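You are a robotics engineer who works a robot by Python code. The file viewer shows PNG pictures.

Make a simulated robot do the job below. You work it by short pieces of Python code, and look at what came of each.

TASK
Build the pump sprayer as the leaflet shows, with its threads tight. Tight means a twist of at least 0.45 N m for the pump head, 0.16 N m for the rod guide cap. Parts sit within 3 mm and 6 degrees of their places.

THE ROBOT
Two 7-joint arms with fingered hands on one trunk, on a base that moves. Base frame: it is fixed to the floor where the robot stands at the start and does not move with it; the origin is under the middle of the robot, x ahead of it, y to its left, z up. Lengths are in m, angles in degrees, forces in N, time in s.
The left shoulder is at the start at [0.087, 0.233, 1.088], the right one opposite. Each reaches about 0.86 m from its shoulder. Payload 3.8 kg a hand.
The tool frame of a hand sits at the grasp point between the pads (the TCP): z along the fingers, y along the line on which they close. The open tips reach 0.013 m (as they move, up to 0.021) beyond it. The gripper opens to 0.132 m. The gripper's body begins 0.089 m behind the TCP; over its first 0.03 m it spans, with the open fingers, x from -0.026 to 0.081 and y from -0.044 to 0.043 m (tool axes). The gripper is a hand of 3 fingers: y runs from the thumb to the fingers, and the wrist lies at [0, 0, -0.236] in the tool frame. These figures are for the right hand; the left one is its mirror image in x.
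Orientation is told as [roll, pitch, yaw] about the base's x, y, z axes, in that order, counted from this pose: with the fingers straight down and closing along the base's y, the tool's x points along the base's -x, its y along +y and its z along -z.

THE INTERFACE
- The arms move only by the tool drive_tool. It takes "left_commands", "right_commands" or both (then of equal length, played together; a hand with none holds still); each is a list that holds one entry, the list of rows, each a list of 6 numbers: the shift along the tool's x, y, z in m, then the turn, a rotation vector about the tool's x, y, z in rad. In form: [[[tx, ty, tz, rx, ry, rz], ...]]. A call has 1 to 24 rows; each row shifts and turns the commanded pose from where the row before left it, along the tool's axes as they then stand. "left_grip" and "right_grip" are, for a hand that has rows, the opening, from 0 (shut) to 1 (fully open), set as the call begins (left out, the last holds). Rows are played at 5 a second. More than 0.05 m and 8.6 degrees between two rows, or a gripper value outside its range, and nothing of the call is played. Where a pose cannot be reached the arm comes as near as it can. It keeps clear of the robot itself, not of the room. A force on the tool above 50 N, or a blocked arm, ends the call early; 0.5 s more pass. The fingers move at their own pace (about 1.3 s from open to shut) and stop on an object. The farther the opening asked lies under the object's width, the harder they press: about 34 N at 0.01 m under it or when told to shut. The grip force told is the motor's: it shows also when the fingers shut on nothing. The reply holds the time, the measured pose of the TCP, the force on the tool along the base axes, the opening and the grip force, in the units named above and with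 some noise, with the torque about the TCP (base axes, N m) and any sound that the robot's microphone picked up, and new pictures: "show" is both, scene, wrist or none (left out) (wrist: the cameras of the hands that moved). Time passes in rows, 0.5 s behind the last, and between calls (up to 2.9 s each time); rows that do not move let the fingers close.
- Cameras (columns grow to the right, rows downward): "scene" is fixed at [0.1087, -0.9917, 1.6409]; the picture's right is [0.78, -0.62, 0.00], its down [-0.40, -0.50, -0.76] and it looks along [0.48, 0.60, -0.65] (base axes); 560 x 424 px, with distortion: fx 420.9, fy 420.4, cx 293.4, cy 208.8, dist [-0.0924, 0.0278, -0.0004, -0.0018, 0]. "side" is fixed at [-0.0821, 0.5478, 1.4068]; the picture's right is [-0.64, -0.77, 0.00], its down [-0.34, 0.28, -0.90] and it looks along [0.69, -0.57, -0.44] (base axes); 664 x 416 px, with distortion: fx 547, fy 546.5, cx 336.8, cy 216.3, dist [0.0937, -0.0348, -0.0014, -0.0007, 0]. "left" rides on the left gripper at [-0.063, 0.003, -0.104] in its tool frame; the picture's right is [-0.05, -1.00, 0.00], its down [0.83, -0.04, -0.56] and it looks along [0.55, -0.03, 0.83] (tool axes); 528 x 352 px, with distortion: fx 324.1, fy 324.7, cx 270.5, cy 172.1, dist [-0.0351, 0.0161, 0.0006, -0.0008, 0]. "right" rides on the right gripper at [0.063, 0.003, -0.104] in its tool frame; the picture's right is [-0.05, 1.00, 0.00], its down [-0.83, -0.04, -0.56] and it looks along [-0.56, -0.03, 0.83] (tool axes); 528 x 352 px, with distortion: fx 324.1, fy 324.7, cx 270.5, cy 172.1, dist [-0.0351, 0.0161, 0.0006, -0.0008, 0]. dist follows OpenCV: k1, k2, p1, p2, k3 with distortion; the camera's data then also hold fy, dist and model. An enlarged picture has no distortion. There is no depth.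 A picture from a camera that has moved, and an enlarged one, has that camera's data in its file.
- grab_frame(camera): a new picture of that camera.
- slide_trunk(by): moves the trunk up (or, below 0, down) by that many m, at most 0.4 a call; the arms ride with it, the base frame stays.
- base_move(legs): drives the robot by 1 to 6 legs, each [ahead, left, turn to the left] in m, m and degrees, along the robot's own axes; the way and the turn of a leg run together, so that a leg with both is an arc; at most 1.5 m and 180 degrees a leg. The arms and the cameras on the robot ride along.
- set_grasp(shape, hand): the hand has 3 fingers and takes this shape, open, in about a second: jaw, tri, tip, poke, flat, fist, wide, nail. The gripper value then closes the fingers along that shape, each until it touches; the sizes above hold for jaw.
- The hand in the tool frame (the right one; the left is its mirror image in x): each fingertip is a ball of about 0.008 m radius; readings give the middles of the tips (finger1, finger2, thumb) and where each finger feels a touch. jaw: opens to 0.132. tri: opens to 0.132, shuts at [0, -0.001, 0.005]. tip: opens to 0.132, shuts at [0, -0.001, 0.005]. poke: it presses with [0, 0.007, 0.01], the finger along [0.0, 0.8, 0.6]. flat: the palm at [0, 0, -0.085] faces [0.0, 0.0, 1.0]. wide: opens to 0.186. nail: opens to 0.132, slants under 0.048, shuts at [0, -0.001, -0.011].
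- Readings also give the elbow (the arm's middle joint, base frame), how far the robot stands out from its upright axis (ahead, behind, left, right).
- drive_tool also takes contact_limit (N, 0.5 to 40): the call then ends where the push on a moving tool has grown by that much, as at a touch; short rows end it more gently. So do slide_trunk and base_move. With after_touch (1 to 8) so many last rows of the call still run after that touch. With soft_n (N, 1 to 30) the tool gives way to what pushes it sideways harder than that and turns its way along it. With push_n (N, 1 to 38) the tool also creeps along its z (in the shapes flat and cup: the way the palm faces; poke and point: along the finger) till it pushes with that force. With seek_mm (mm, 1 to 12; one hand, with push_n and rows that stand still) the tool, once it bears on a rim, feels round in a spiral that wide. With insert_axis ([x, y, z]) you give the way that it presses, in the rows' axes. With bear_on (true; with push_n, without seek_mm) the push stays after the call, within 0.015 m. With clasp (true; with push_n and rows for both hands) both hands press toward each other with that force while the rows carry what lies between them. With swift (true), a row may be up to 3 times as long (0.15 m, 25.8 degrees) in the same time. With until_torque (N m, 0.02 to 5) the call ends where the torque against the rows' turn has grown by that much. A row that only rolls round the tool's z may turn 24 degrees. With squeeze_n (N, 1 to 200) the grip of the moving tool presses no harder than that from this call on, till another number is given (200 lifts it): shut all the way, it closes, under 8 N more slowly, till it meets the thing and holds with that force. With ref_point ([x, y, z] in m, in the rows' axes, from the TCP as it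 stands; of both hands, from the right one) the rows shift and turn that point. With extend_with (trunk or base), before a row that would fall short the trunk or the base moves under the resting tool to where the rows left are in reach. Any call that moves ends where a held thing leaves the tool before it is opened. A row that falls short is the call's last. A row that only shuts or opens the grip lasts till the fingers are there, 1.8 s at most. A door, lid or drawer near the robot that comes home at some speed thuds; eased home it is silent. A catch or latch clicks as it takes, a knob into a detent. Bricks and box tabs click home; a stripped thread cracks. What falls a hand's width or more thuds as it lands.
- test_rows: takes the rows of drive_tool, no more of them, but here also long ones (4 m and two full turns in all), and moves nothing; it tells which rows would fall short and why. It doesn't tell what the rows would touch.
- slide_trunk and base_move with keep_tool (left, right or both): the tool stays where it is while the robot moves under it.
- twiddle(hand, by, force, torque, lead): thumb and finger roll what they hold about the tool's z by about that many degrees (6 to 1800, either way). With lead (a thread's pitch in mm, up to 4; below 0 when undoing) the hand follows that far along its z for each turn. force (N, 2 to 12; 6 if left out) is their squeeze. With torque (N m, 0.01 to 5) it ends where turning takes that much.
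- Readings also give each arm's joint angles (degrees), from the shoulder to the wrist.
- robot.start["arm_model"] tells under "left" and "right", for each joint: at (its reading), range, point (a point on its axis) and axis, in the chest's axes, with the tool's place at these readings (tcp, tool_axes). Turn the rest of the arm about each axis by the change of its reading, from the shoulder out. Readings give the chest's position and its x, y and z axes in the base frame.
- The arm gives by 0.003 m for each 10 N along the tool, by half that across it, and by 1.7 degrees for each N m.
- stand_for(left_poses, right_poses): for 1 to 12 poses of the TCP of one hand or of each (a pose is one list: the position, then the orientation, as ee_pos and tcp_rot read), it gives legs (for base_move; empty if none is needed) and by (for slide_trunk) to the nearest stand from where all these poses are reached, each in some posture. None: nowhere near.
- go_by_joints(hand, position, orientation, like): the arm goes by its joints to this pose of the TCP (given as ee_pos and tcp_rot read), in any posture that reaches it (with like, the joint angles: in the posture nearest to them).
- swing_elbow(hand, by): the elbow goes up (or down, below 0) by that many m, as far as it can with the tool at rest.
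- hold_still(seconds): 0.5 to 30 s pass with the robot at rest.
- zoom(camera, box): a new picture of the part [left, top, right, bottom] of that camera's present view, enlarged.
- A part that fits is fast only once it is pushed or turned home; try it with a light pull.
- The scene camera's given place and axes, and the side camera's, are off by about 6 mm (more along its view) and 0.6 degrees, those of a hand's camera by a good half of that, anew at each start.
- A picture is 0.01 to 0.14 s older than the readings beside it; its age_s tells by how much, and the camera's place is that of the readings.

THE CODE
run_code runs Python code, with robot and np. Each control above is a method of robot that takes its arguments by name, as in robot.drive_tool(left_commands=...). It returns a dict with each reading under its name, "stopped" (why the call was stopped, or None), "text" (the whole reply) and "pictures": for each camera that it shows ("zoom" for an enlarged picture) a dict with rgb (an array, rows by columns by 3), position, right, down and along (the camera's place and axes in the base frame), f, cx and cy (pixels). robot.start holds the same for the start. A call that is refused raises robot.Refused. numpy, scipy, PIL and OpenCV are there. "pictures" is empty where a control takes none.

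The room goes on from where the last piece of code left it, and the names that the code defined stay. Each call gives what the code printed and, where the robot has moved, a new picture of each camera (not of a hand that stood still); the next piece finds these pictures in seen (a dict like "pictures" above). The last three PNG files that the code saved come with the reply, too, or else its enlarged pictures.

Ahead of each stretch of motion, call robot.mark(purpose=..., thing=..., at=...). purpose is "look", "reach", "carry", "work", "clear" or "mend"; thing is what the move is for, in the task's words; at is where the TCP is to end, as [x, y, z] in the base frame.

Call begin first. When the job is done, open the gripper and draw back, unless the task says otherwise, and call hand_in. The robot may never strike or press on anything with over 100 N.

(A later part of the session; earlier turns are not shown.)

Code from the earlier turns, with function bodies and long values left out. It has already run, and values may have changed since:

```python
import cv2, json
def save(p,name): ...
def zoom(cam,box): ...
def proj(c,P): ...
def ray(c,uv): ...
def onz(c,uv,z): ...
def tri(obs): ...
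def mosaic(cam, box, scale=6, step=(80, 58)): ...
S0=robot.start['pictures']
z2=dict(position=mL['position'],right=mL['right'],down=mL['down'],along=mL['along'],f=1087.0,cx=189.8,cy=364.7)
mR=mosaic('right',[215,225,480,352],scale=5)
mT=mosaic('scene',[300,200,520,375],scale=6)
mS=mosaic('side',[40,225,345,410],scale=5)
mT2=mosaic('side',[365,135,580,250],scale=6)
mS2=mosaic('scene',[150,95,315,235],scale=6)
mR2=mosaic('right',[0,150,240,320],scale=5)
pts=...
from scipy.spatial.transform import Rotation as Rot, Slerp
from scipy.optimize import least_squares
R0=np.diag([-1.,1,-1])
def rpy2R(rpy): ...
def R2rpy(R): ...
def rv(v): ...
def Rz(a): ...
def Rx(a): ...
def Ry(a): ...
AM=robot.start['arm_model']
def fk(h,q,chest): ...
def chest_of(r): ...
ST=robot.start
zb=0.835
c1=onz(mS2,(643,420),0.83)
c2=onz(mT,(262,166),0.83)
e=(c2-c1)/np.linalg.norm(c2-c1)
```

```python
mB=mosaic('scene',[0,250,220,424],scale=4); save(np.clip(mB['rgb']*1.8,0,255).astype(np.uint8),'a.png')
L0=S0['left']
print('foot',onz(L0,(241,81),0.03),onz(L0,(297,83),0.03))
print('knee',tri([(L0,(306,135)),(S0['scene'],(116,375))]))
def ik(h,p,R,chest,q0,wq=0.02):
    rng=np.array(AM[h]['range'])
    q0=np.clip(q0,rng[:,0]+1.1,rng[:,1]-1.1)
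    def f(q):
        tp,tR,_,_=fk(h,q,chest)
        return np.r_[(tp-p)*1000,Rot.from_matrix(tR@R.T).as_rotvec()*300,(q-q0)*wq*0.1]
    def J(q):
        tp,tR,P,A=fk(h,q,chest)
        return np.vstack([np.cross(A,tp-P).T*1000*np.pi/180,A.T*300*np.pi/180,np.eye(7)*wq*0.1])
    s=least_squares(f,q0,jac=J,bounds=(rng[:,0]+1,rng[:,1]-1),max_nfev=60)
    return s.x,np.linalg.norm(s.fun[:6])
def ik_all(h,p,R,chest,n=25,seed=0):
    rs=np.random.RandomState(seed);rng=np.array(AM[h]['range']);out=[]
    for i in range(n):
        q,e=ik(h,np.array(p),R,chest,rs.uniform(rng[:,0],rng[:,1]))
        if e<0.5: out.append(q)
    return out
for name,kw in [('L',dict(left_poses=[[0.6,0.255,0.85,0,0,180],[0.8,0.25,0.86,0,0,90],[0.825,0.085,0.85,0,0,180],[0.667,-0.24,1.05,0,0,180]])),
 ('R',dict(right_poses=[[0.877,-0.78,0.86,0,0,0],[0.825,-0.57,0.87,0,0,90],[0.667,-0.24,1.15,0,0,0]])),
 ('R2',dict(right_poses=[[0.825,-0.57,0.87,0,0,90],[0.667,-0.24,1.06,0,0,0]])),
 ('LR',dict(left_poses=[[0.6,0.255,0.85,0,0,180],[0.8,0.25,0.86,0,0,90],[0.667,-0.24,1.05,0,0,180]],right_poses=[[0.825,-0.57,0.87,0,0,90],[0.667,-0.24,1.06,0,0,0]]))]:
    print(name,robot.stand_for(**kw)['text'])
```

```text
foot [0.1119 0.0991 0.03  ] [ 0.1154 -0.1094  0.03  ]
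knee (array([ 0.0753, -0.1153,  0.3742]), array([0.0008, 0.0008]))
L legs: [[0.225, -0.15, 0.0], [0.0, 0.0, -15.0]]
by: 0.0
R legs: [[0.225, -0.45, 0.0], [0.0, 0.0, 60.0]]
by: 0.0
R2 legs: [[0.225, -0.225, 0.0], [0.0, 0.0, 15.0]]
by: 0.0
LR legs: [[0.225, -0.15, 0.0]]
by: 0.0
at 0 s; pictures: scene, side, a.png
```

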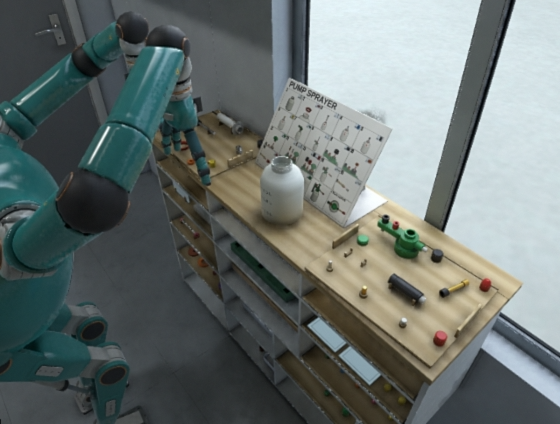

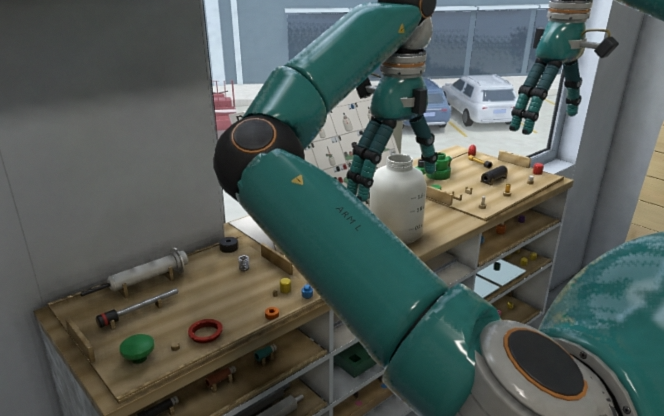

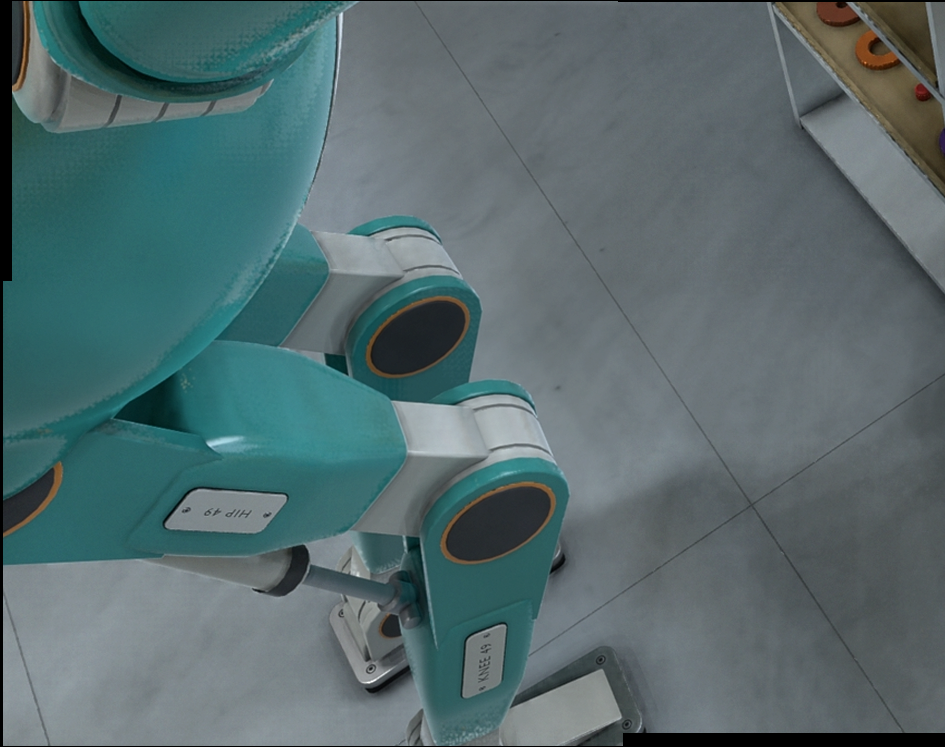

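```python
def Rdown(yaw): return rpy2R([0,0,yaw])
def Rhor(h,az,pitch=0):
    # fingers point along azimuth az, pitched down by pitch; camera on top
    z=np.array([np.cos(np.radians(az))*np.cos(np.radians(pitch)),np.sin(np.radians(az))*np.cos(np.radians(pitch)),-np.sin(np.radians(pitch))])
    up=np.array([0,0,1.])-z*z[2];up/=np.linalg.norm(up)
    x=up if h=='right' else -up
    return np.stack([x,np.cross(z,x),z],1)
c0=chest_of(ST)
key=[('left','ring',[0.6,0.255,0.85],Rdown(-90)),('left','cyl',[0.80,0.25,0.865],Rdown(-90)),('left','guide',[0.825,0.085,0.85],Rdown(-90)),('left','knob',[0.61,0.36,0.86],Rdown(-90)),
('left','cylup',[0.667,-0.24,1.18],Rhor('left',-60)),('left','rodup',[0.667,-0.24,1.22],Rhor('left',-60)),('left','top1.04',[0.667,-0.24,1.05],Rdown(-90)),('left','top1.16',[0.667,-0.24,1.16],Rdown(-90)),('left','hold',[0.667,-0.24,0.92],Rhor('left',-60,10)),
('right','head',[0.825,-0.57,0.88],Rdown(90)),('right','noz',[0.877,-0.78,0.86],Rdown(90)),('right','top1.06',[0.667,-0.24,1.07],Rdown(90)),('right','top1.16',[0.667,-0.24,1.16],Rdown(90))]
for bx,by in [(0.28,-0.2),(0.32,-0.22)]:
    ch=(c0[0]+[bx,by,0],c0[1]);print(bx,by)
    for h,n,p,R in key:
        sol=ik_all(h,p,R,ch,n=10)
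        rng=np.array(AM[h]['range'])
        if not sol: print(' ',h,n,'NONE');continue
        mg=[np.min(np.minimum(q-rng[:,0],rng[:,1]-q)) for q in sol]
        q=sol[int(np.argmax(mg))];print(' ',h,n,len(sol),round(max(mg)),q.round(0),fk(h,q,ch)[2][3].round(2))
```

```text
0.28 -0.2
  left ring 8 16 [  -9.   82.   43.  125.  -90.   99. -152.] [0.33 0.37 1.04]
  left cyl 8 16 [ 69.  84. -30.  88.  87. -99.  20.] [0.51 0.32 1.06]
  left guide 9 35 [ 111.   77.  -85.   96.  -81.   80. -137.] [0.59 0.26 1.13]
  left knob 6 8 [  -4.   77.   46.  106.   83. -107.    6.] [0.32 0.36 1.01]
  left cylup NONE
  left rodup NONE
  left top1.04 3 12 [135.  38. -64.  98. -67. 103. -85.] [0.67 0.05 1.21]
  left top1.16 3 9 [ 161.   40.  -87.   82.  -45.   99. -102.] [0.59 0.04 1.33]
  left hold NONE
  right head 8 33 [116.  85. -91.  91. -77.  82.  29.] [ 0.55 -0.69  1.15]
  right noz 5 27 [107.  72. -93.  29. -69.  86. -20.] [ 0.61 -0.65  1.11]
  right top1.06 3 22 [148.  56. -82. 107. -54.  93.  84.] [ 0.61 -0.53  1.28]
  right top1.16 3 11 [155.  53. -78.  93. -49. 104.  80.] [ 0.6  -0.52  1.3 ]
0.32 -0.22
  left ring 8 13 [ -17.   74.   52.  128.  -91.  102. -158.] [0.32 0.34 1.03]
  left cyl 8 19 [ 54.  90. -19.  94.  90. -96.  20.] [0.51 0.32 1.07]
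  left guide 9 36 [ 110.   84.  -85.  105.  -81.   79. -135.] [0.6  0.27 1.14]
  left knob 6 4 [  97.   29.   93.  111.  -80. -111. -117.] [0.71 0.1  0.99]
  left cylup NONE
  left rodup NONE
  left top1.04 3 12 [158.  46. -91. 108. -49.  81. -91.] [0.64 0.06 1.31]
  left top1.16 3 8 [162.  45. -83.  92. -43.  98. -95.] [0.62 0.05 1.33]
  left hold NONE
  right head 8 33 [114.  90. -87. 103. -78.  82.  37.] [ 0.57 -0.72  1.15]
  right noz 6 32 [105.  86. -88.  58. -73.  83.  -6.] [ 0.59 -0.72  1.13]
  right top1.06 3 19 [151.  53. -81. 111. -51.  90.  91.] [ 0.65 -0.54  1.29]
  right top1.16 2 8 [162.  52. -84.  98. -42.  98.  83.] [ 0.61 -0.53  1.33]
at 0 s; pictures: none, as the robot has not moved
```

```python
def rep(h,n,p,R,ch,nn=10):
    sol=ik_all(h,p,R,ch,n=nn)
    rng=np.array(AM[h]['range'])
    if not sol: print(' ',h,n,'NONE');return
    mg=[np.min(np.minimum(q-rng[:,0],rng[:,1]-q)[:6]) for q in sol]
    q=sol[int(np.argmax(mg))];print(' ',h,n,len(sol),round(max(mg)),q.round(0),fk(h,q,ch)[2][3].round(2))
for bx,by in [(0.22,-0.15)]:
    ch=(c0[0]+[bx,by,0],c0[1]);print(bx,by)
    for h,n,p,R in key: rep(h,n,p,R,ch)
    for az in (-45,-60,-75,-90,-105):
        rep('left','rodup%d'%az,[0.667,-0.24,1.2],Rhor('left',az),ch)
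        rep('left','hold%d'%az,[0.667,-0.24,0.92],Rhor('left',az,10),ch)
```

```text
0.22 -0.15
  left ring 8 23 [  10.  100.   16.  121.  -83.   85. -144.] [0.34 0.41 1.11]
  left cyl 9 31 [ 109.   80.  -84.   78.  -79.   84. -159.] [0.51 0.33 1.13]
  left guide 8 38 [ 121.   62.  -98.   79.  -74.   77. -141.] [0.58 0.25 1.15]
  left knob 9 29 [  75.  118.  -64.  109.  -72.   70. -168.] [0.33 0.39 1.19]
  left cylup 7 9 [  84.   27.  -18.  135. -139.   70.  -59.] [0.6  0.13 0.94]
  left rodup 8 12 [ 90.  22. -12. 132.  44. -78. 118.] [0.61 0.1  0.96]
  left top1.04 3 14 [ 156.   30. -100.   77.  -47.   84. -108.] [0.55 0.04 1.3 ]
  left top1.16 3 7 [ 163.   26.  -96.   58.  -43.  101. -115.] [0.53 0.01 1.32]
  left hold 7 12 [  36.   -3.  -15.  132. -144.   69. -114.] [0.36 0.05 0.75]
  right head 6 31 [114.  77. -90.  67. -75.  84.  14.] [ 0.53 -0.61  1.14]
  right noz NONE
  right top1.06 3 18 [144.  61. -83. 100. -58.  97.  72.] [ 0.55 -0.51  1.26]
  right top1.16 3 7 [151.  57. -80.  86. -54. 108.  68.] [ 0.54 -0.49  1.29]
  left rodup-45 7 7 [ 90.  13. -20. 137.  20. -93. 123.] [0.6  0.05 0.95]
  left hold-45 3 6 [ 81.  44. -72. 138. -12. -65. 167.] [0.57 0.21 0.93]
  left rodup-60 8 11 [ 86.  20. -13. 133.  42. -77. 116.] [0.6  0.09 0.94]
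  left hold-60 7 12 [  36.   -3.  -15.  132. -144.   69. -114.] [0.36 0.05 0.75]
  left rodup-75 8 20 [ 83.  17.  -4. 124.  64. -73.  98.] [0.59 0.09 0.92]
  left hold-75 8 20 [  44.    8.  -12.  124. -120.   69. -120.] [0.41 0.1  0.76]
  left rodup-90 8 32 [ 85.  23.  -5. 112. -92.  67. -99.] [0.6  0.12 0.93]
  left hold-90 8 32 [  52.   12.   -9.  112. -101.   75. -131.] [0.46 0.11 0.78]
  left rodup-105 7 46 [  93.   40.  -24.   98.  -53.   55. -125.] [0.61 0.18 1.  ]
  left hold-105 8 46 [  67.   34.  -31.   98.  -65.   61. -148.] [0.53 0.19 0.87]
at 0 s; pictures: none, as the robot has not moved
```

```python
import time
t0=time.time()
V={}
def keep(name,cam,m):
    m=dict(m);m['cam']=cam;V[name]=m;return m
for n,c in [('mL','scene'),('mT','scene'),('mS2','scene'),('mS','side'),('mT2','side'),('mR','right'),('mR2','right')]: keep(n,c,globals()[n])
keep('R0','right',mosaic('right',[0,110,528,352],scale=3))
keep('side0','side',mosaic('side',[200,80,400,320],scale=5))
print(time.time()-t0)
robot.mark(purpose='reach',thing='seal ring',at=[0.6,0.255,0.85])
r=robot.base_move(legs=[[0.22,-0.15,0]])
print(r['text'])
```

```text
9.534534692764282
time: 1.8
left_ee_pos: [0.6662, -0.1417, 1.1115]
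left_tcp_rot: [0.1, 0.2, 0.0]
left_ft_force: [0.5, -0.4, -0.5]
left_moment: [0.0, 0.02, -0.02]
left_gripper_width: 0.1321
left_grip_force: 0.0
left_shape: jaw
left_fingertips: [[-0.0119, 0.0741, 0.005], [0.0129, 0.0736, 0.0053], [0.0004, -0.0754, 0.0045]]
left_joint angles: [133.9, 40.6, -56.1, 86.3, -69.1, 115.2, -6.1]
left_elbow: [0.6056, 0.1191, 1.2147]
right_ee_pos: [0.62, -0.4473, 1.1573]
right_tcp_rot: [0.2, 0.1, -0.1]
right_ft_force: [1.5, 0.0, 0.0]
right_moment: [0.01, 0.02, -0.01]
right_gripper_width: 0.1319
right_grip_force: 0.1
right_shape: jaw
right_fingertips: [[0.0126, 0.0733, 0.0057], [-0.0124, 0.0737, 0.0046], [0.0007, -0.0753, 0.0049]]
right_joint angles: [0.3, 132.4, 62.4, 92.3, 131.4, -110.8, -47.7]
right_elbow: [0.4002, -0.612, 1.2703]
trunk travel left (down, up): [-0.375, 0.107]
robot x, y, heading: [0.2246, -0.1505, 0.2]
stands out: [0.529, 0.28, 0.337, 0.542]
chest position: [0.2664, -0.1512, 1.0752]
chest axes: [[0.892, 0.002, -0.4519], [-0.0016, 1.0, 0.0012], [0.4519, -0.0003, 0.892]]
at 2 s; pictures: scene, right, left, side, 095_zoom.png, 096_zoom.png, 097_zoom.png
```

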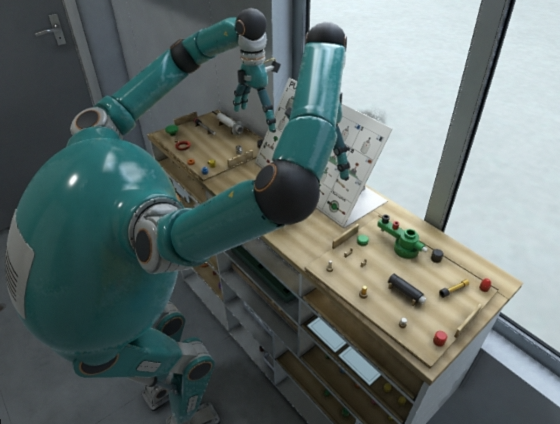

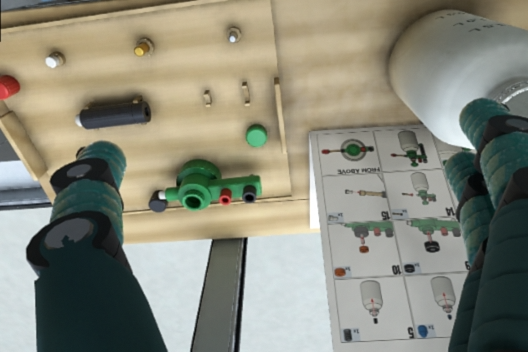

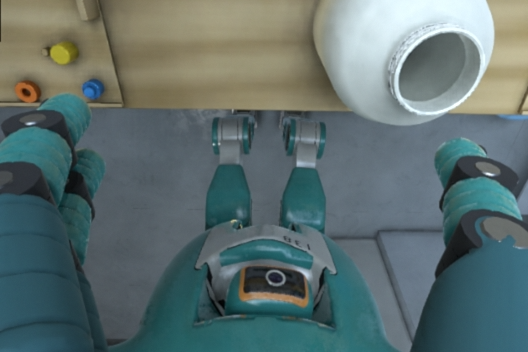

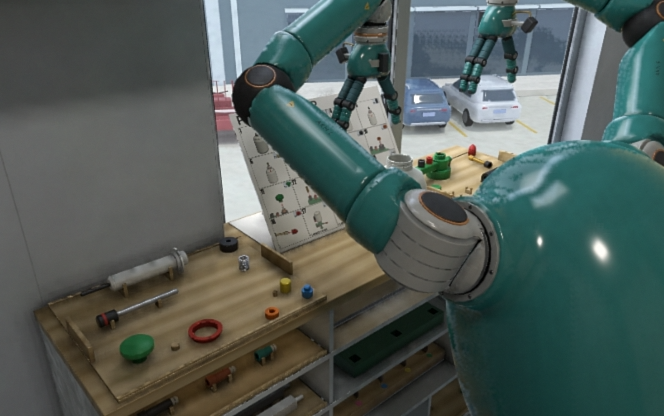

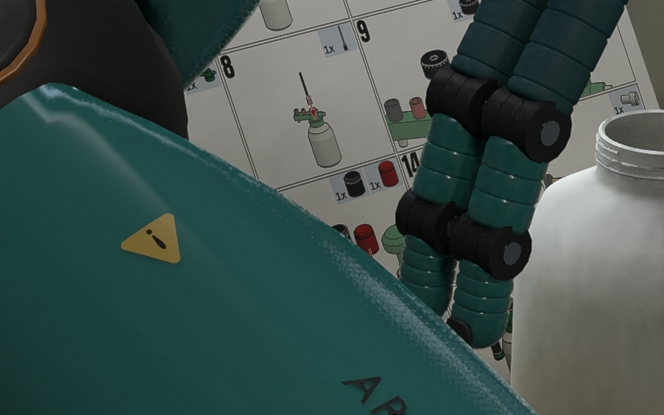

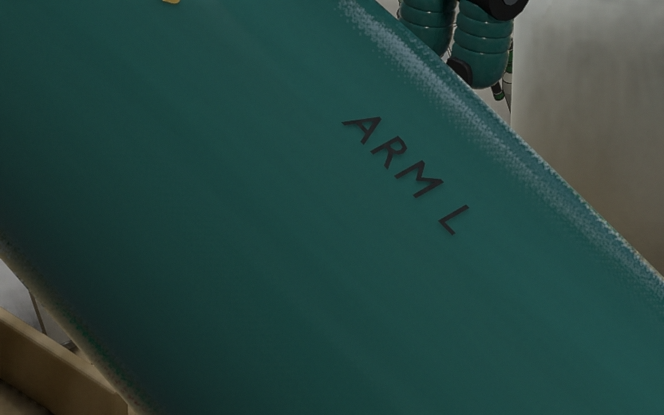

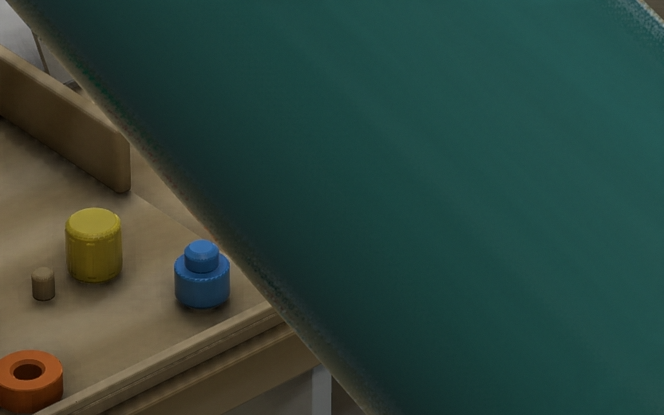

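```python
for i in range(4):
    g=robot.grab_frame(camera='left'); p=g['pictures']['left']; print(g.get('time'),p['position'],p['along'],p['right'],g.keys() if i==0 else '')
keep('L1','left',mosaic('left',[0,0,528,140],scale=3))
keep('R1','right',mosaic('right',[0,0,528,352],scale=3))
keep('sc1','scene',mosaic('scene',[140,95,290,200],scale=6))
keep('side1','side',mosaic('side',[220,80,500,260],scale=5))
save(V['L1'],'a.png');save(V['R1'],'b.png');save(np.clip(V['sc1']['rgb']*1.6,0,255).astype(np.uint8),'c.png')
for k in ['L1','R1','sc1']: print(V[k]['rgb'].shape,V[k]['position'])
```

```text
None [ 0.729  -0.1402  1.2156] [-0.5569 -0.0278 -0.8302] [ 0.0541 -0.9986 -0.0029] dict_keys(['stopped', 'text', 'taken', 'pictures'])
None [ 0.729  -0.1402  1.2156] [-0.5569 -0.0278 -0.8302] [ 0.0541 -0.9986 -0.0029] 
None [ 0.729  -0.1402  1.2156] [-0.5569 -0.0278 -0.8302] [ 0.0541 -0.9986 -0.0029] 
None [ 0.729  -0.1402  1.2156] [-0.5569 -0.0278 -0.8302] [ 0.0541 -0.9986 -0.0029] 
(428, 1615, 3) [ 0.729  -0.1402  1.2156]
(1075, 1615, 3) [ 0.5552 -0.4432  1.2601]
(642, 914, 3) [ 0.1087 -0.9917  1.6409]
at 2 s; pictures: a.png, b.png, c.png
```

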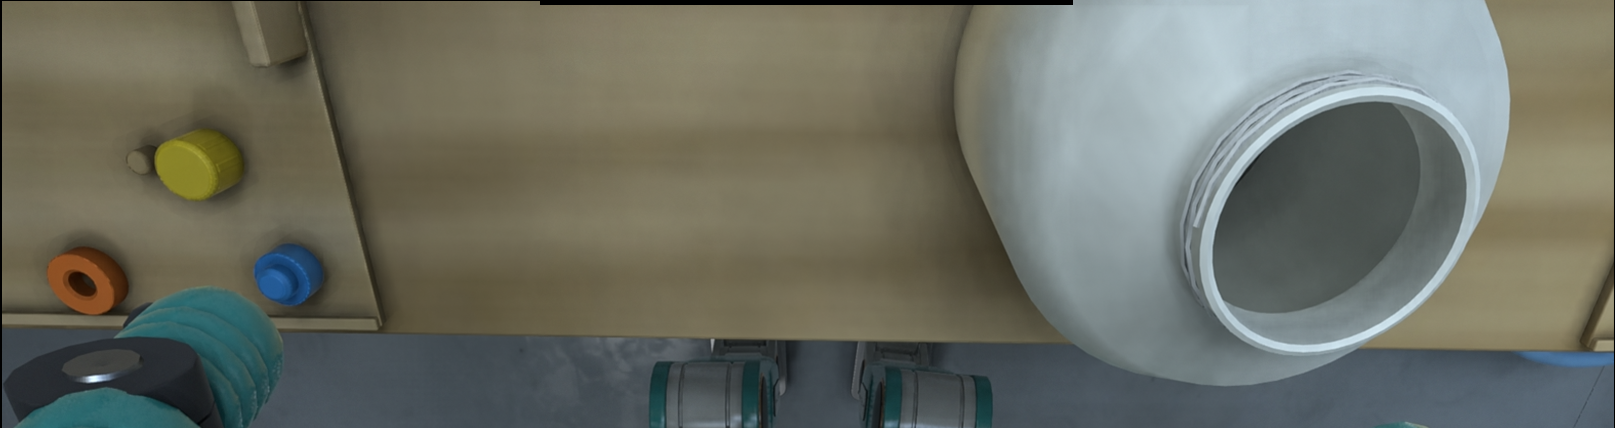

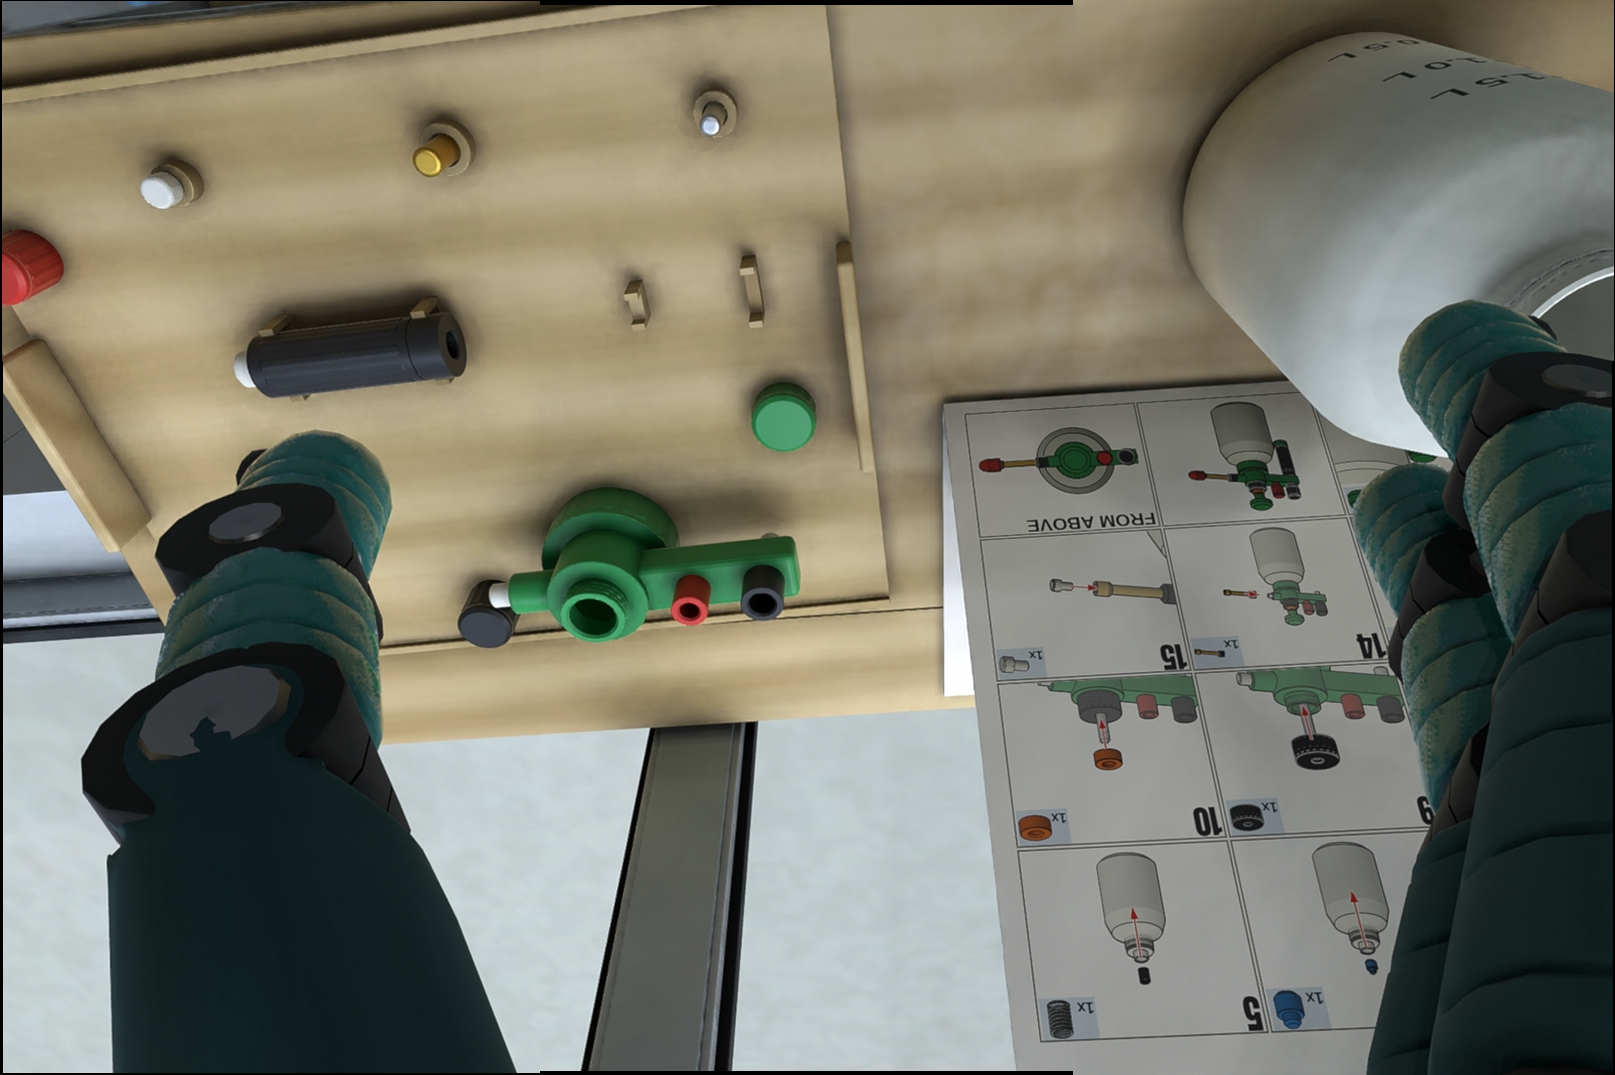

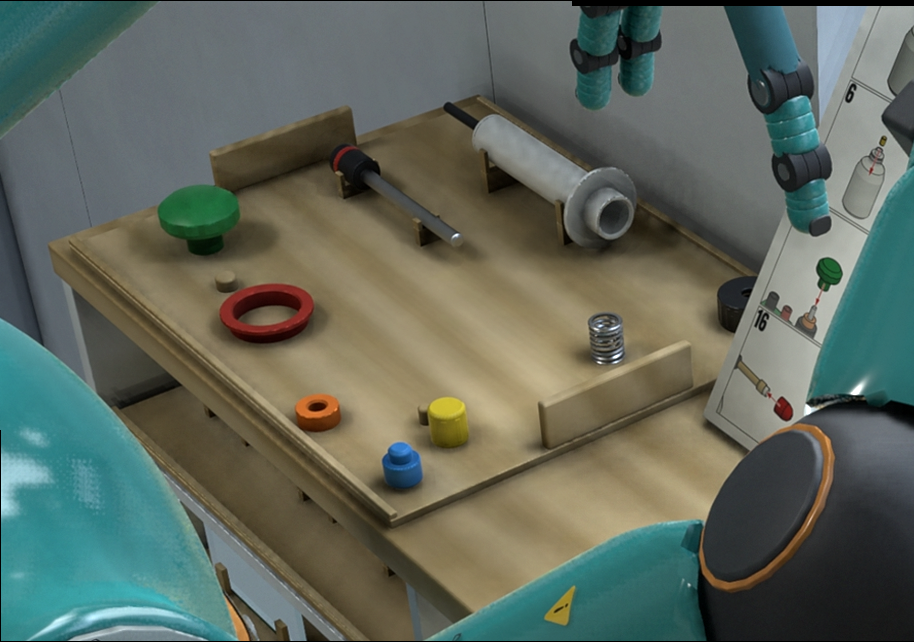

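```python
OBS={}
def ob(name,*a):
    for v,uv in zip(a[::2],a[1::2]): OBS.setdefault(name,{})[v]=np.array(uv,float)
H_,W_=mR['rgb'].shape[:2]
fl=lambda u,v:(W_-1-u,H_-1-v)
ob('steelpin','mT',(183,372),'mT2',(707,369),'mR2',(781,246),'R1',(710,125))
ob('brasspin','mT',(391,528),'mT2',(851,297),'R1',(427,162))
ob('insert','mT',(633,731),'mT2',(985,250),'mR2',(113,294),'R1',(156,191))
ob('redcap','mT',(866,829),'mT2',(1028,181))
ob('nozzle','mT',(1157,491),'mT2',(642,61))
ob('greencap','mT',(379,233),'mT2',(423,308),'mR2',(938,513),'R1',(783,425))
ob('blacksock','mT',(519,101),'mT2',(335,150),'mR2',(906,749),'R1',(762,603))
ob('redsock','mT',(582,140),'mR2',(814,756),'R1',(689,610))
ob('head','mT',(669,198),'mT2',(454,112),'R1',(590,615))
ob('blackcap','mT',(839,321),'R1',(485,627))
ob('bottle','mS2',(803,411),'mT2',(208,139),'mR',fl(770,314),'L1',(1339,220))
ob('orange','mS',(1125,430),'mS2',(255,405),'sc1',(318,406),'L1',(82,284))
ob('yellow','mS',(1191,280),'mS2',(384,407),'sc1',(447,408),'L1',(186,168))
ob('blue','mS',(1301,305),'sc1',(400,450),'L1',(272,285))
ob('peg1','mS',(1140,331),'L1',(138,161))
ob('peg2','mS',(650,589),'sc1',(225,277))
ob('spring','mS',(984,164),'mS2',(543,322),'sc1',(605,323))
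ob('rodtip','mS',(658,325),'mS2',(394,238),'sc1',(457,239))
ob('diptip','mS',(197,342),'mS2',(385,105),'sc1',(447,106))
ob('ring','mS',(797,519),'sc1',(267,308))
ob('guidecap','mS',(909,79),'mS2',(685,290))
ob('leafBR','mT',(262,166),'mR2',(1153,472),'R1',(944,404),'mR',fl(1290,551))
ob('leafBL','mS2',(643,419),'sc1',(705,419),'mR',fl(128,611))
ob('handle_sock','mT2',(717,258),'R1',(453,345))
CORR={c:np.zeros(6) for c in ('scene','side','left','right')}
def cal(v,corr=None):
    if isinstance(v,str): v=V[v]
    c=(corr or CORR)[v['cam']]
    M=np.stack([v['right'],v['down'],v['along']],1)
    u,_,vt=np.linalg.svd(M);M=u@vt
    M2=M@rv(c[:3]); o=dict(v);o['position']=v['position']+M@c[3:]
    o['right'],o['down'],o['along']=M2.T
    return o
PT={}
def BA(verbose=True,sig=1.5,extra=None):
    cams=list(CORR);names=[n for n in OBS if len(OBS[n])>=2]
    x0=np.r_[np.concatenate([CORR[c] for c in cams]),np.concatenate([tri([(cal(v),uv) for v,uv in OBS[n].items()])[0] for n in names])]
    views=sorted({v for n in names for v in OBS[n]})
    hv=[v for v in views if V[v]['cam'] in('left','right')]
    grp={v:tuple(np.round(V[v]['position'],4)) for v in hv}; gl=sorted(set(grp.values()))
    n0=len(x0); x0=np.r_[x0,np.zeros(6*len(gl))]
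    def f(x,det=False):
        corr={c:x[6*i:6*i+6] for i,c in enumerate(cams)}
        cv={}
        for v in views:
            cc=dict(corr)
            if v in grp:
                j=gl.index(grp[v]);cc[V[v]['cam']]=corr[V[v]['cam']]+x[n0+6*j:n0+6*j+6]
            cv[v]=cal(v,cc)
        res=[];D={}
        for i,n in enumerate(names):
            P=x[24+3*i:27+3*i]
            for v,uv in OBS[n].items():
                e=proj(cv[v],P)[0]-uv;res.append(e/sig);D[n,v]=e
        for c in cams:
            s=1 if c in('scene','side') else 0.55
            res.append(corr[c][:3]/np.radians(0.45*s));res.append(corr[c][3:]/(np.array([0.004,0.004,0.007])*s))
        res.append((x[n0:].reshape(-1,6)/np.r_[[np.radians(0.06)]*3,[0.0003]*3]).ravel())
        if extra: res.append(extra({n:x[24+3*i:27+3*i] for i,n in enumerate(names)},corr))
        return D if det else np.concatenate(res)
    s=least_squares(f,x0,x_scale=0.001,loss='soft_l1',f_scale=2)
    cov=np.linalg.inv(s.jac.T@s.jac);sd=np.sqrt(np.diag(cov))
    for i,c in enumerate(cams):
        CORR[c]=s.x[6*i:6*i+6].copy()
        if verbose: print(c,np.degrees(CORR[c][:3]).round(2),(CORR[c][3:]*1000).round(1),'sd',np.degrees(sd[6*i:6*i+3]).round(2),(sd[6*i+3:6*i+6]*1000).round(1))
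    D=f(s.x,True)
    for i,n in enumerate(names):
        PT[n]=s.x[24+3*i:27+3*i].copy()
        if verbose: print(n,PT[n],'sd',(sd[24+3*i:27+3*i]*1000).round(1),{v:round(float(np.linalg.norm(D[n,v])),1) for v in OBS[n]})
BA()
def tool_of(r,h): return np.array(r[h+'_ee_pos']),rpy2R(r[h+'_tcp_rot'])
for rr,vv in [(ST,S0['left']),(r,V['L1'])]:
    p,R=tool_of(rr,'left');print(R.T@(vv['position']-p),R.T@vv['along'],R.T@vv['right'])
for rr,vv in [(ST,S0['right']),(r,V['R1'])]:
    p,R=tool_of(rr,'right');print(R.T@(vv['position']-p),R.T@vv['along'],R.T@vv['right'])
```

```text
scene [ 0.11  0.07 -0.47] [ 3.6 -0.9  7.3] sd [0.17 0.16 0.16] [3.1 3.2 3.9]
side [ 0.31 -0.23 -0.54] [-1.6 -2.1 -0.6] sd [0.16 0.15 0.19] [3.  3.1 4.4]
left [ 0.01 -0.33  0.09] [-3.4  1.2  4.1] sd [0.23 0.26 0.19] [2.3 1.9 2.6]
right [-0.05 -0.   -0.25] [-3.4  0.2  0.3] sd [0.17 0.17 0.14] [2.2 1.8 2.3]
steelpin [ 0.6298 -0.4943  0.8723] sd [2.1 2.5 2.5] {'mT': 0.4, 'mT2': 0.6, 'mR2': 0.8, 'R1': 0.7}
brasspin [ 0.6382 -0.6039  0.8722] sd [2.2 2.6 2.7] {'mT': 0.2, 'mT2': 0.2, 'R1': 0.2}
insert [ 0.6463 -0.7189  0.8628] sd [2.3 2.8 2.9] {'mT': 0.3, 'mT2': 1.2, 'mR2': 0.6, 'R1': 0.5}
redcap [ 0.6755 -0.7969  0.8679] sd [2.5 2.9 3.1] {'mT': 0.5, 'mT2': 0.6}
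nozzle [ 0.8849 -0.7769  0.8754] sd [2.9 3.  3.3] {'mT': 0.2, 'mT2': 0.3}
greencap [ 0.764  -0.4765  0.8585] sd [2.3 2.5 2.8] {'mT': 1.5, 'mT2': 1.2, 'mR2': 1.5, 'R1': 1.3}
blacksock [ 0.8302 -0.4891  0.9085] sd [2.4 2.5 2.8] {'mT': 0.3, 'mT2': 2.1, 'mR2': 0.8, 'R1': 1.2}
redsock [ 0.8324 -0.5231  0.9085] sd [2.4 2.6 2.9] {'mT': 0.2, 'mR2': 0.4, 'R1': 0.5}
head [ 0.8334 -0.5698  0.908 ] sd [2.4 2.6 2.9] {'mT': 0.7, 'mT2': 0.8, 'R1': 1.0}
blackcap [ 0.8712 -0.6398  0.867 ] sd [2.8 2.8 3.2] {'mT': 0.1, 'R1': 0.1}
bottle [ 0.6727 -0.2417  1.015 ] sd [1.9 2.2 2.3] {'mS2': 0.9, 'mT2': 0.2, 'mR': 0.6, 'L1': 0.3}
orange [0.5809 0.1447 0.8527] sd [2.3 2.7 2.8] {'mS': 0.5, 'mS2': 0.7, 'sc1': 1.0, 'L1': 0.7}
yellow [0.6295 0.0838 0.864 ] sd [2.3 2.6 2.8] {'mS': 0.1, 'mS2': 0.8, 'sc1': 0.2, 'L1': 0.5}
blue [0.5892 0.0637 0.8654] sd [2.2 2.5 2.7] {'mS': 0.5, 'sc1': 2.0, 'L1': 1.0}
peg1 [0.6281 0.1074 0.8525] sd [2.3 2.6 2.8] {'mS': 0.1, 'L1': 0.1}
peg2 [0.6046 0.3064 0.8516] sd [2.7 3.  3.2] {'mS': 0.5, 'sc1': 1.0}
spring [0.7441 0.1021 0.8666] sd [2.5 2.7 3. ] {'mS': 1.3, 'mS2': 0.9, 'sc1': 1.0}
rodtip [0.7287 0.2456 0.8606] sd [2.7 2.9 3.2] {'mS': 0.6, 'mS2': 0.6, 'sc1': 0.8}
diptip [0.8012 0.38   0.872 ] sd [3.  3.3 3.6] {'mS': 0.5, 'mS2': 0.5, 'sc1': 0.4}
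ring [0.606  0.255  0.8533] sd [2.6 2.9 3.1] {'mS': 0.4, 'sc1': 0.6}
guidecap [0.832  0.0865 0.8621] sd [2.6 2.8 3.2] {'mS': 0.3, 'mS2': 0.4}
leafBR [ 0.766  -0.4008  0.8408] sd [2.4 2.5 2.8] {'mT': 1.9, 'mR2': 1.5, 'R1': 0.9, 'mR': 1.5}
leafBL [0.752  0.0145 0.8435] sd [3.6 3.7 4. ] {'mS2': 1.2, 'sc1': 0.4, 'mR': 0.9}
handle_sock [ 0.717  -0.6182  0.8614] sd [2.4 2.8 3. ] {'mT2': 0.7, 'R1': 0.6}
[-0.0649  0.0027 -0.1035] [ 0.5562 -0.0298  0.8305] [-0.0531 -0.9985 -0.0003]
[-0.0624  0.0017 -0.1043] [ 0.554  -0.0293  0.8321] [-0.0541 -0.9986  0.001 ]
[ 0.0635  0.0034 -0.1044] [-0.5528 -0.0288  0.8328] [-0.0515  0.9987  0.0004]
[ 0.065   0.0043 -0.1027] [-0.5545 -0.0274  0.8317] [-0.048   0.9989  0.0009]
at 2 s; pictures: none, as the robot has not moved
```

```python
MS={'left':[],'right':[]}
def camM(v):
    M=np.stack([v['right'],v['down'],v['along']],1);u,_,vt=np.linalg.svd(M);return u@vt
def add_mount(rr,h,v):
    p,R=tool_of(rr,h); MS[h].append((R.T@(v['position']-p),R.T@camM(v)))
for rr,h,v in [(ST,'left',S0['left']),(r,'left',V['L1']),(ST,'right',S0['right']),(r,'right',V['R1'])]: add_mount(rr,h,v)
def mount(h):
    # the two mounts are mirror images: pool the readings
    X=np.diag([-1.,1,1]);o='left' if h=='right' else 'right'
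    ps=[a for a,b in MS[h]]+[X@a for a,b in MS[o]]
    Rs=[b for a,b in MS[h]]+[X@b@X for a,b in MS[o]]
    return np.mean(ps,0),Rot.from_matrix(np.array(Rs)).mean().as_matrix()
def tool_from_cam(h,v):
    mp,mR_=mount(h);R=camM(v)@mR_.T;return v['position']-R@mp,R
def pose(h):
    return tool_from_cam(h,robot.grab_frame(camera=h)['pictures'][h])
LAST=r
def path(p0,R0_,wps,step=0.04,ang=7.5,n=None,blend=0.04,ease=True):
    # waypoints [(p,R or None)...] -> list of poses on a rounded, eased path
    P=[np.array(p0,float)];Rs=[R0_]
    for p,R in wps:
        P.append(np.array(p,float));Rs.append(Rs[-1] if R is None else R)
    L=[max(np.linalg.norm(P[i+1]-P[i]),np.degrees(Rot.from_matrix(Rs[i].T@Rs[i+1]).magnitude())/ang*step,1e-6) for i in range(len(P)-1)]
    S=np.r_[0,np.cumsum(L)]
    sl=Slerp(S,Rot.from_matrix(np.array(Rs)));P=np.array(P)
    def at(s):
        w=min(blend,s,S[-1]-s)
        ss=np.clip(s+np.linspace(-w,w,9),0,S[-1])
        return np.array([np.interp(ss,S,P[:,k]).mean() for k in range(3)]),sl(ss).mean().as_matrix()
    if n is None: n=max(1,int(np.ceil(S[-1]/step+(1.0 if ease else 0)-1e-6)))
    w=np.ones(n)
    if ease and n>=3: w[0]=0.55;w[-1]=0.45
    s=np.clip(np.cumsum(w)/w.sum()*S[-1],0,S[-1])
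    return [at(x) for x in s]
def rows_of(p,R,poses):
    out=[]
    for p1,R1 in poses:
        out.append([float(x) for x in np.r_[R.T@(p1-p),Rot.from_matrix(R.T@R1).as_rotvec()]]);p,R=p1,R1
    return out
def brief(rr,hs):
    print('t',rr['time'],'stopped:',rr['stopped'])
    for h in hs:
        p,R=pose(h)
        print(' ',h,'p',p,'rpy',R2rpy(R).round(1),'F',rr[h+'_ft_force'],'M',rr[h+'_moment'],'w',rr[h+'_gripper_width'],'gf',rr[h+'_grip_force'],'q',rr[h+'_joint angles'])
        print('   tips',rr[h+'_fingertips'])
    known=('time','left_ee_pos','left_tcp_rot','left_ft_force','left_moment','left_gripper_width','left_grip_force','left_shape','left_fingertips','left_joint angles','left_elbow','trunk travel left (down, up)','robot x, y, heading','stands out','chest position','chest axes')
    for l in rr['text'].split('\n'):
        if l.split(':')[0].replace('right_','left_') not in known: print('  |',l)
def done(rr,hs,quiet=False):
    global LAST
    LAST=rr
    for h in ('left','right'):
        if h+'_ee_pos' in rr and not rr['stopped']: add_mount(rr,h,robot.grab_frame(camera=h)['pictures'][h])
    if not quiet: brief(rr,hs)
    return rr
def plan(left=None,right=None,n=None,tail=0,**pk):
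    R={}
    W={h:w for h,w in (('left',left),('right',right)) if w is not None}
    P0={h:pose(h) for h in W}
    if n is None: n=max(len(path(*P0[h],W[h],**pk)) for h in W)
    for h in W: R[h]=rows_of(*P0[h],path(*P0[h],W[h],n=n,**pk))+[[0.]*6]*tail
    return R
def test(left=None,right=None,**pk):
    R=plan(left,right,**pk);N=len(next(iter(R.values())))
    if N>24: R=plan(left,right,**{**pk,'n':24})
    t=robot.test_rows(**{h+'_commands':[R[h]] for h in R});print(N,'rows;',t['text']);return t
def go(left=None,right=None,lg=None,rg=None,n=None,tail=0,step=0.04,ang=7.5,blend=0.04,ease=True,quiet=False,**kw):
    R=plan(left,right,n=n,tail=tail,step=step,ang=ang,blend=blend,ease=ease)
    N=len(next(iter(R.values())));k=int(np.ceil(N/24));cuts=np.linspace(0,N,k+1).round().astype(int)
    for i in range(k):
        a={h+'_commands':[R[h][cuts[i]:cuts[i+1]]] for h in R}
        if i==0:
            if lg is not None: a['left_grip']=float(lg)
            if rg is not None: a['right_grip']=float(rg)
        rr=robot.drive_tool(**a,**kw)
        if rr['stopped']: break
    return done(rr,list(R),quiet)
def grip(h,g,n=1,**kw):
    return done(robot.drive_tool(**{h+'_commands':[[[0.]*6]*n],h+'_grip':float(g)},**kw),[h])
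print(pose('left')[0],fk('left',r['left_joint angles'],chest_of(r))[0],r['left_ee_pos'])
pre=np.array([0.606,0.255,0.925])
w=[([0.63,0.05,1.03],Rdown(-22)),(pre,Rdown(-45))]
test(left=w)
robot.mark(purpose='reach',thing='seal ring',at=[0.606,0.255,0.86])
rr=go(left=w,lg=0.58)
```

```text
[ 0.6647 -0.1431  1.1121] [ 0.6647 -0.1435  1.1129] [0.6662, -0.1417, 1.1115]
13 rows; every row is in reach
left fingertips at the last pose, as now bent (base frame): [[0.666, 0.3, 0.919], [0.649, 0.317, 0.919], [0.552, 0.203, 0.92]]
t 4.9 stopped: None
  left p [0.6059 0.2556 0.9235] rpy [  0.   -0.4 -45. ] F [-0.7, 0.6, 0.1] M [-0.01, -0.01, 0.0] w 0.0768 gf 0.0 q [97.9, 115.3, -67.3, 122.7, -72.1, 84.3, -102.4]
   tips [[-0.0116, 0.0455, 0.0053], [0.0118, 0.0463, 0.0047], [0.0003, -0.0475, 0.0042]]
  | left joints allow a turn about the tool's z of: [70.0, -270.0]
at 5 s; pictures: scene, left, side
```

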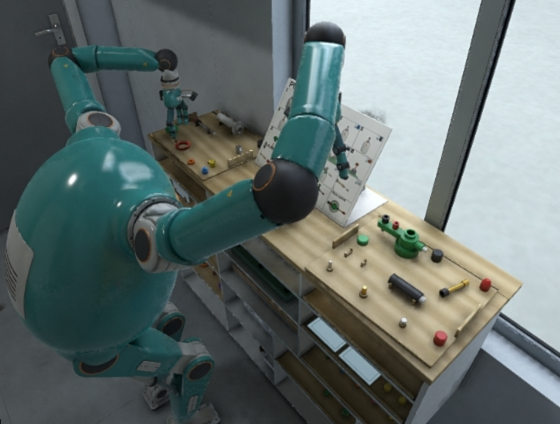

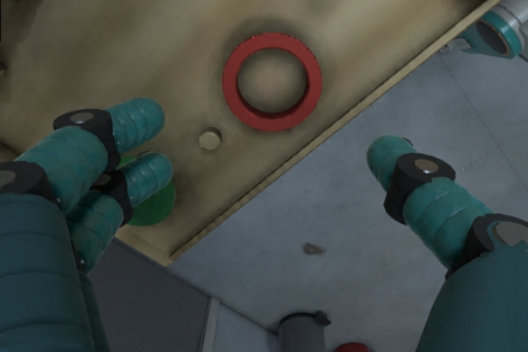

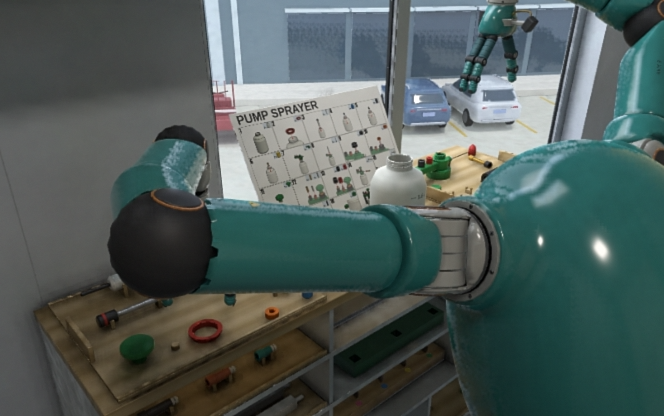

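```python
keep('L2','left',mosaic('left',[60,0,470,280],scale=3))
save(V['L2'],'a.png')
def circ(C,r,n=(0,0,1),N=72):
    n=np.array(n,float);n/=np.linalg.norm(n);a=np.cross(n,[1,0,0] if abs(n[0])<0.9 else [0,1,0]);a/=np.linalg.norm(a);b=np.cross(n,a)
    t=np.linspace(0,2*np.pi,N,endpoint=False)
    return np.array(C)+r*(np.outer(np.cos(t),a)+np.outer(np.sin(t),b))
def look(cam,P,size=0.05,name=None):
    # enlarged picture about a 3D point; size = half width in m
    b=robot.grab_frame(camera=cam)['pictures'][cam];b=dict(b);b['cam']=cam;c=cal(b)
    uv=proj(c,P)[0];d=(np.array(P)-c['position'])@c['along'];hw=size/d*c['f'];H,W=b['rgb'].shape[:2];hh=hw*H/W
    u0=np.clip(uv[0]-hw,0,max(0,W-2*hw));v0=np.clip(uv[1]-hh,0,max(0,H-2*hh))
    z=dict(zoom(cam,[u0,v0,min(W,u0+2*hw),min(H,v0+2*hh)]));z['cam']=cam
    if name: V[name]=z
    return z
def draw(v,circles=(),pts=(),up=1,gain=1.0,lines=()):
    if isinstance(v,str): v=V[v]
    c=cal(v);im=np.clip(v['rgb']*float(gain),0,255).astype(np.uint8)
    if up!=1: im=cv2.resize(im,None,fx=up,fy=up,interpolation=cv2.INTER_CUBIC)
    im=np.ascontiguousarray(im)
    T=lambda P:(proj(c,P)+0.5)*up-0.5
    for cc in circles:
        for u in T(circ(*cc,N=48) if len(cc)==3 else circ(*cc,(0,0,1),48)): cv2.circle(im,(int(u[0]*16),int(u[1]*16)),16,(0,255,255),-1,cv2.LINE_AA,4)
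    for P in pts:
        u=T(P)[0];cv2.drawMarker(im,(int(round(u[0])),int(round(u[1]))),(255,0,255),cv2.MARKER_CROSS,10,1)
    for a,b in lines:
        for u in T(np.linspace(a,b,25)): cv2.circle(im,(int(u[0]*16),int(u[1]*16)),14,(255,255,0),-1,cv2.LINE_AA,4)
    return im
def tile(ims,name,cols=2):
    H=max(i.shape[0] for i in ims);W=max(i.shape[1] for i in ims);rows=(len(ims)+cols-1)//cols
    o=np.zeros((H*rows,W*min(cols,len(ims)),3),np.uint8)
    for k,i in enumerate(ims): o[k//cols*H:k//cols*H+i.shape[0],k%cols*W:k%cols*W+i.shape[1]]=i
    save(o,name)
p,R=pose('left');tips=p+np.array(rr['left_fingertips'])@R.T
save(draw('L2',[(PT['ring'],0.028)],[PT['peg2'],*tips],gain=1.3),'a.png')
z=look('scene',tips.mean(0),0.12,'sc2');save(draw(z,[],tips,up=2,gain=1.6),'b.png')
```

```text
at 5 s; pictures: a.png, b.png
```

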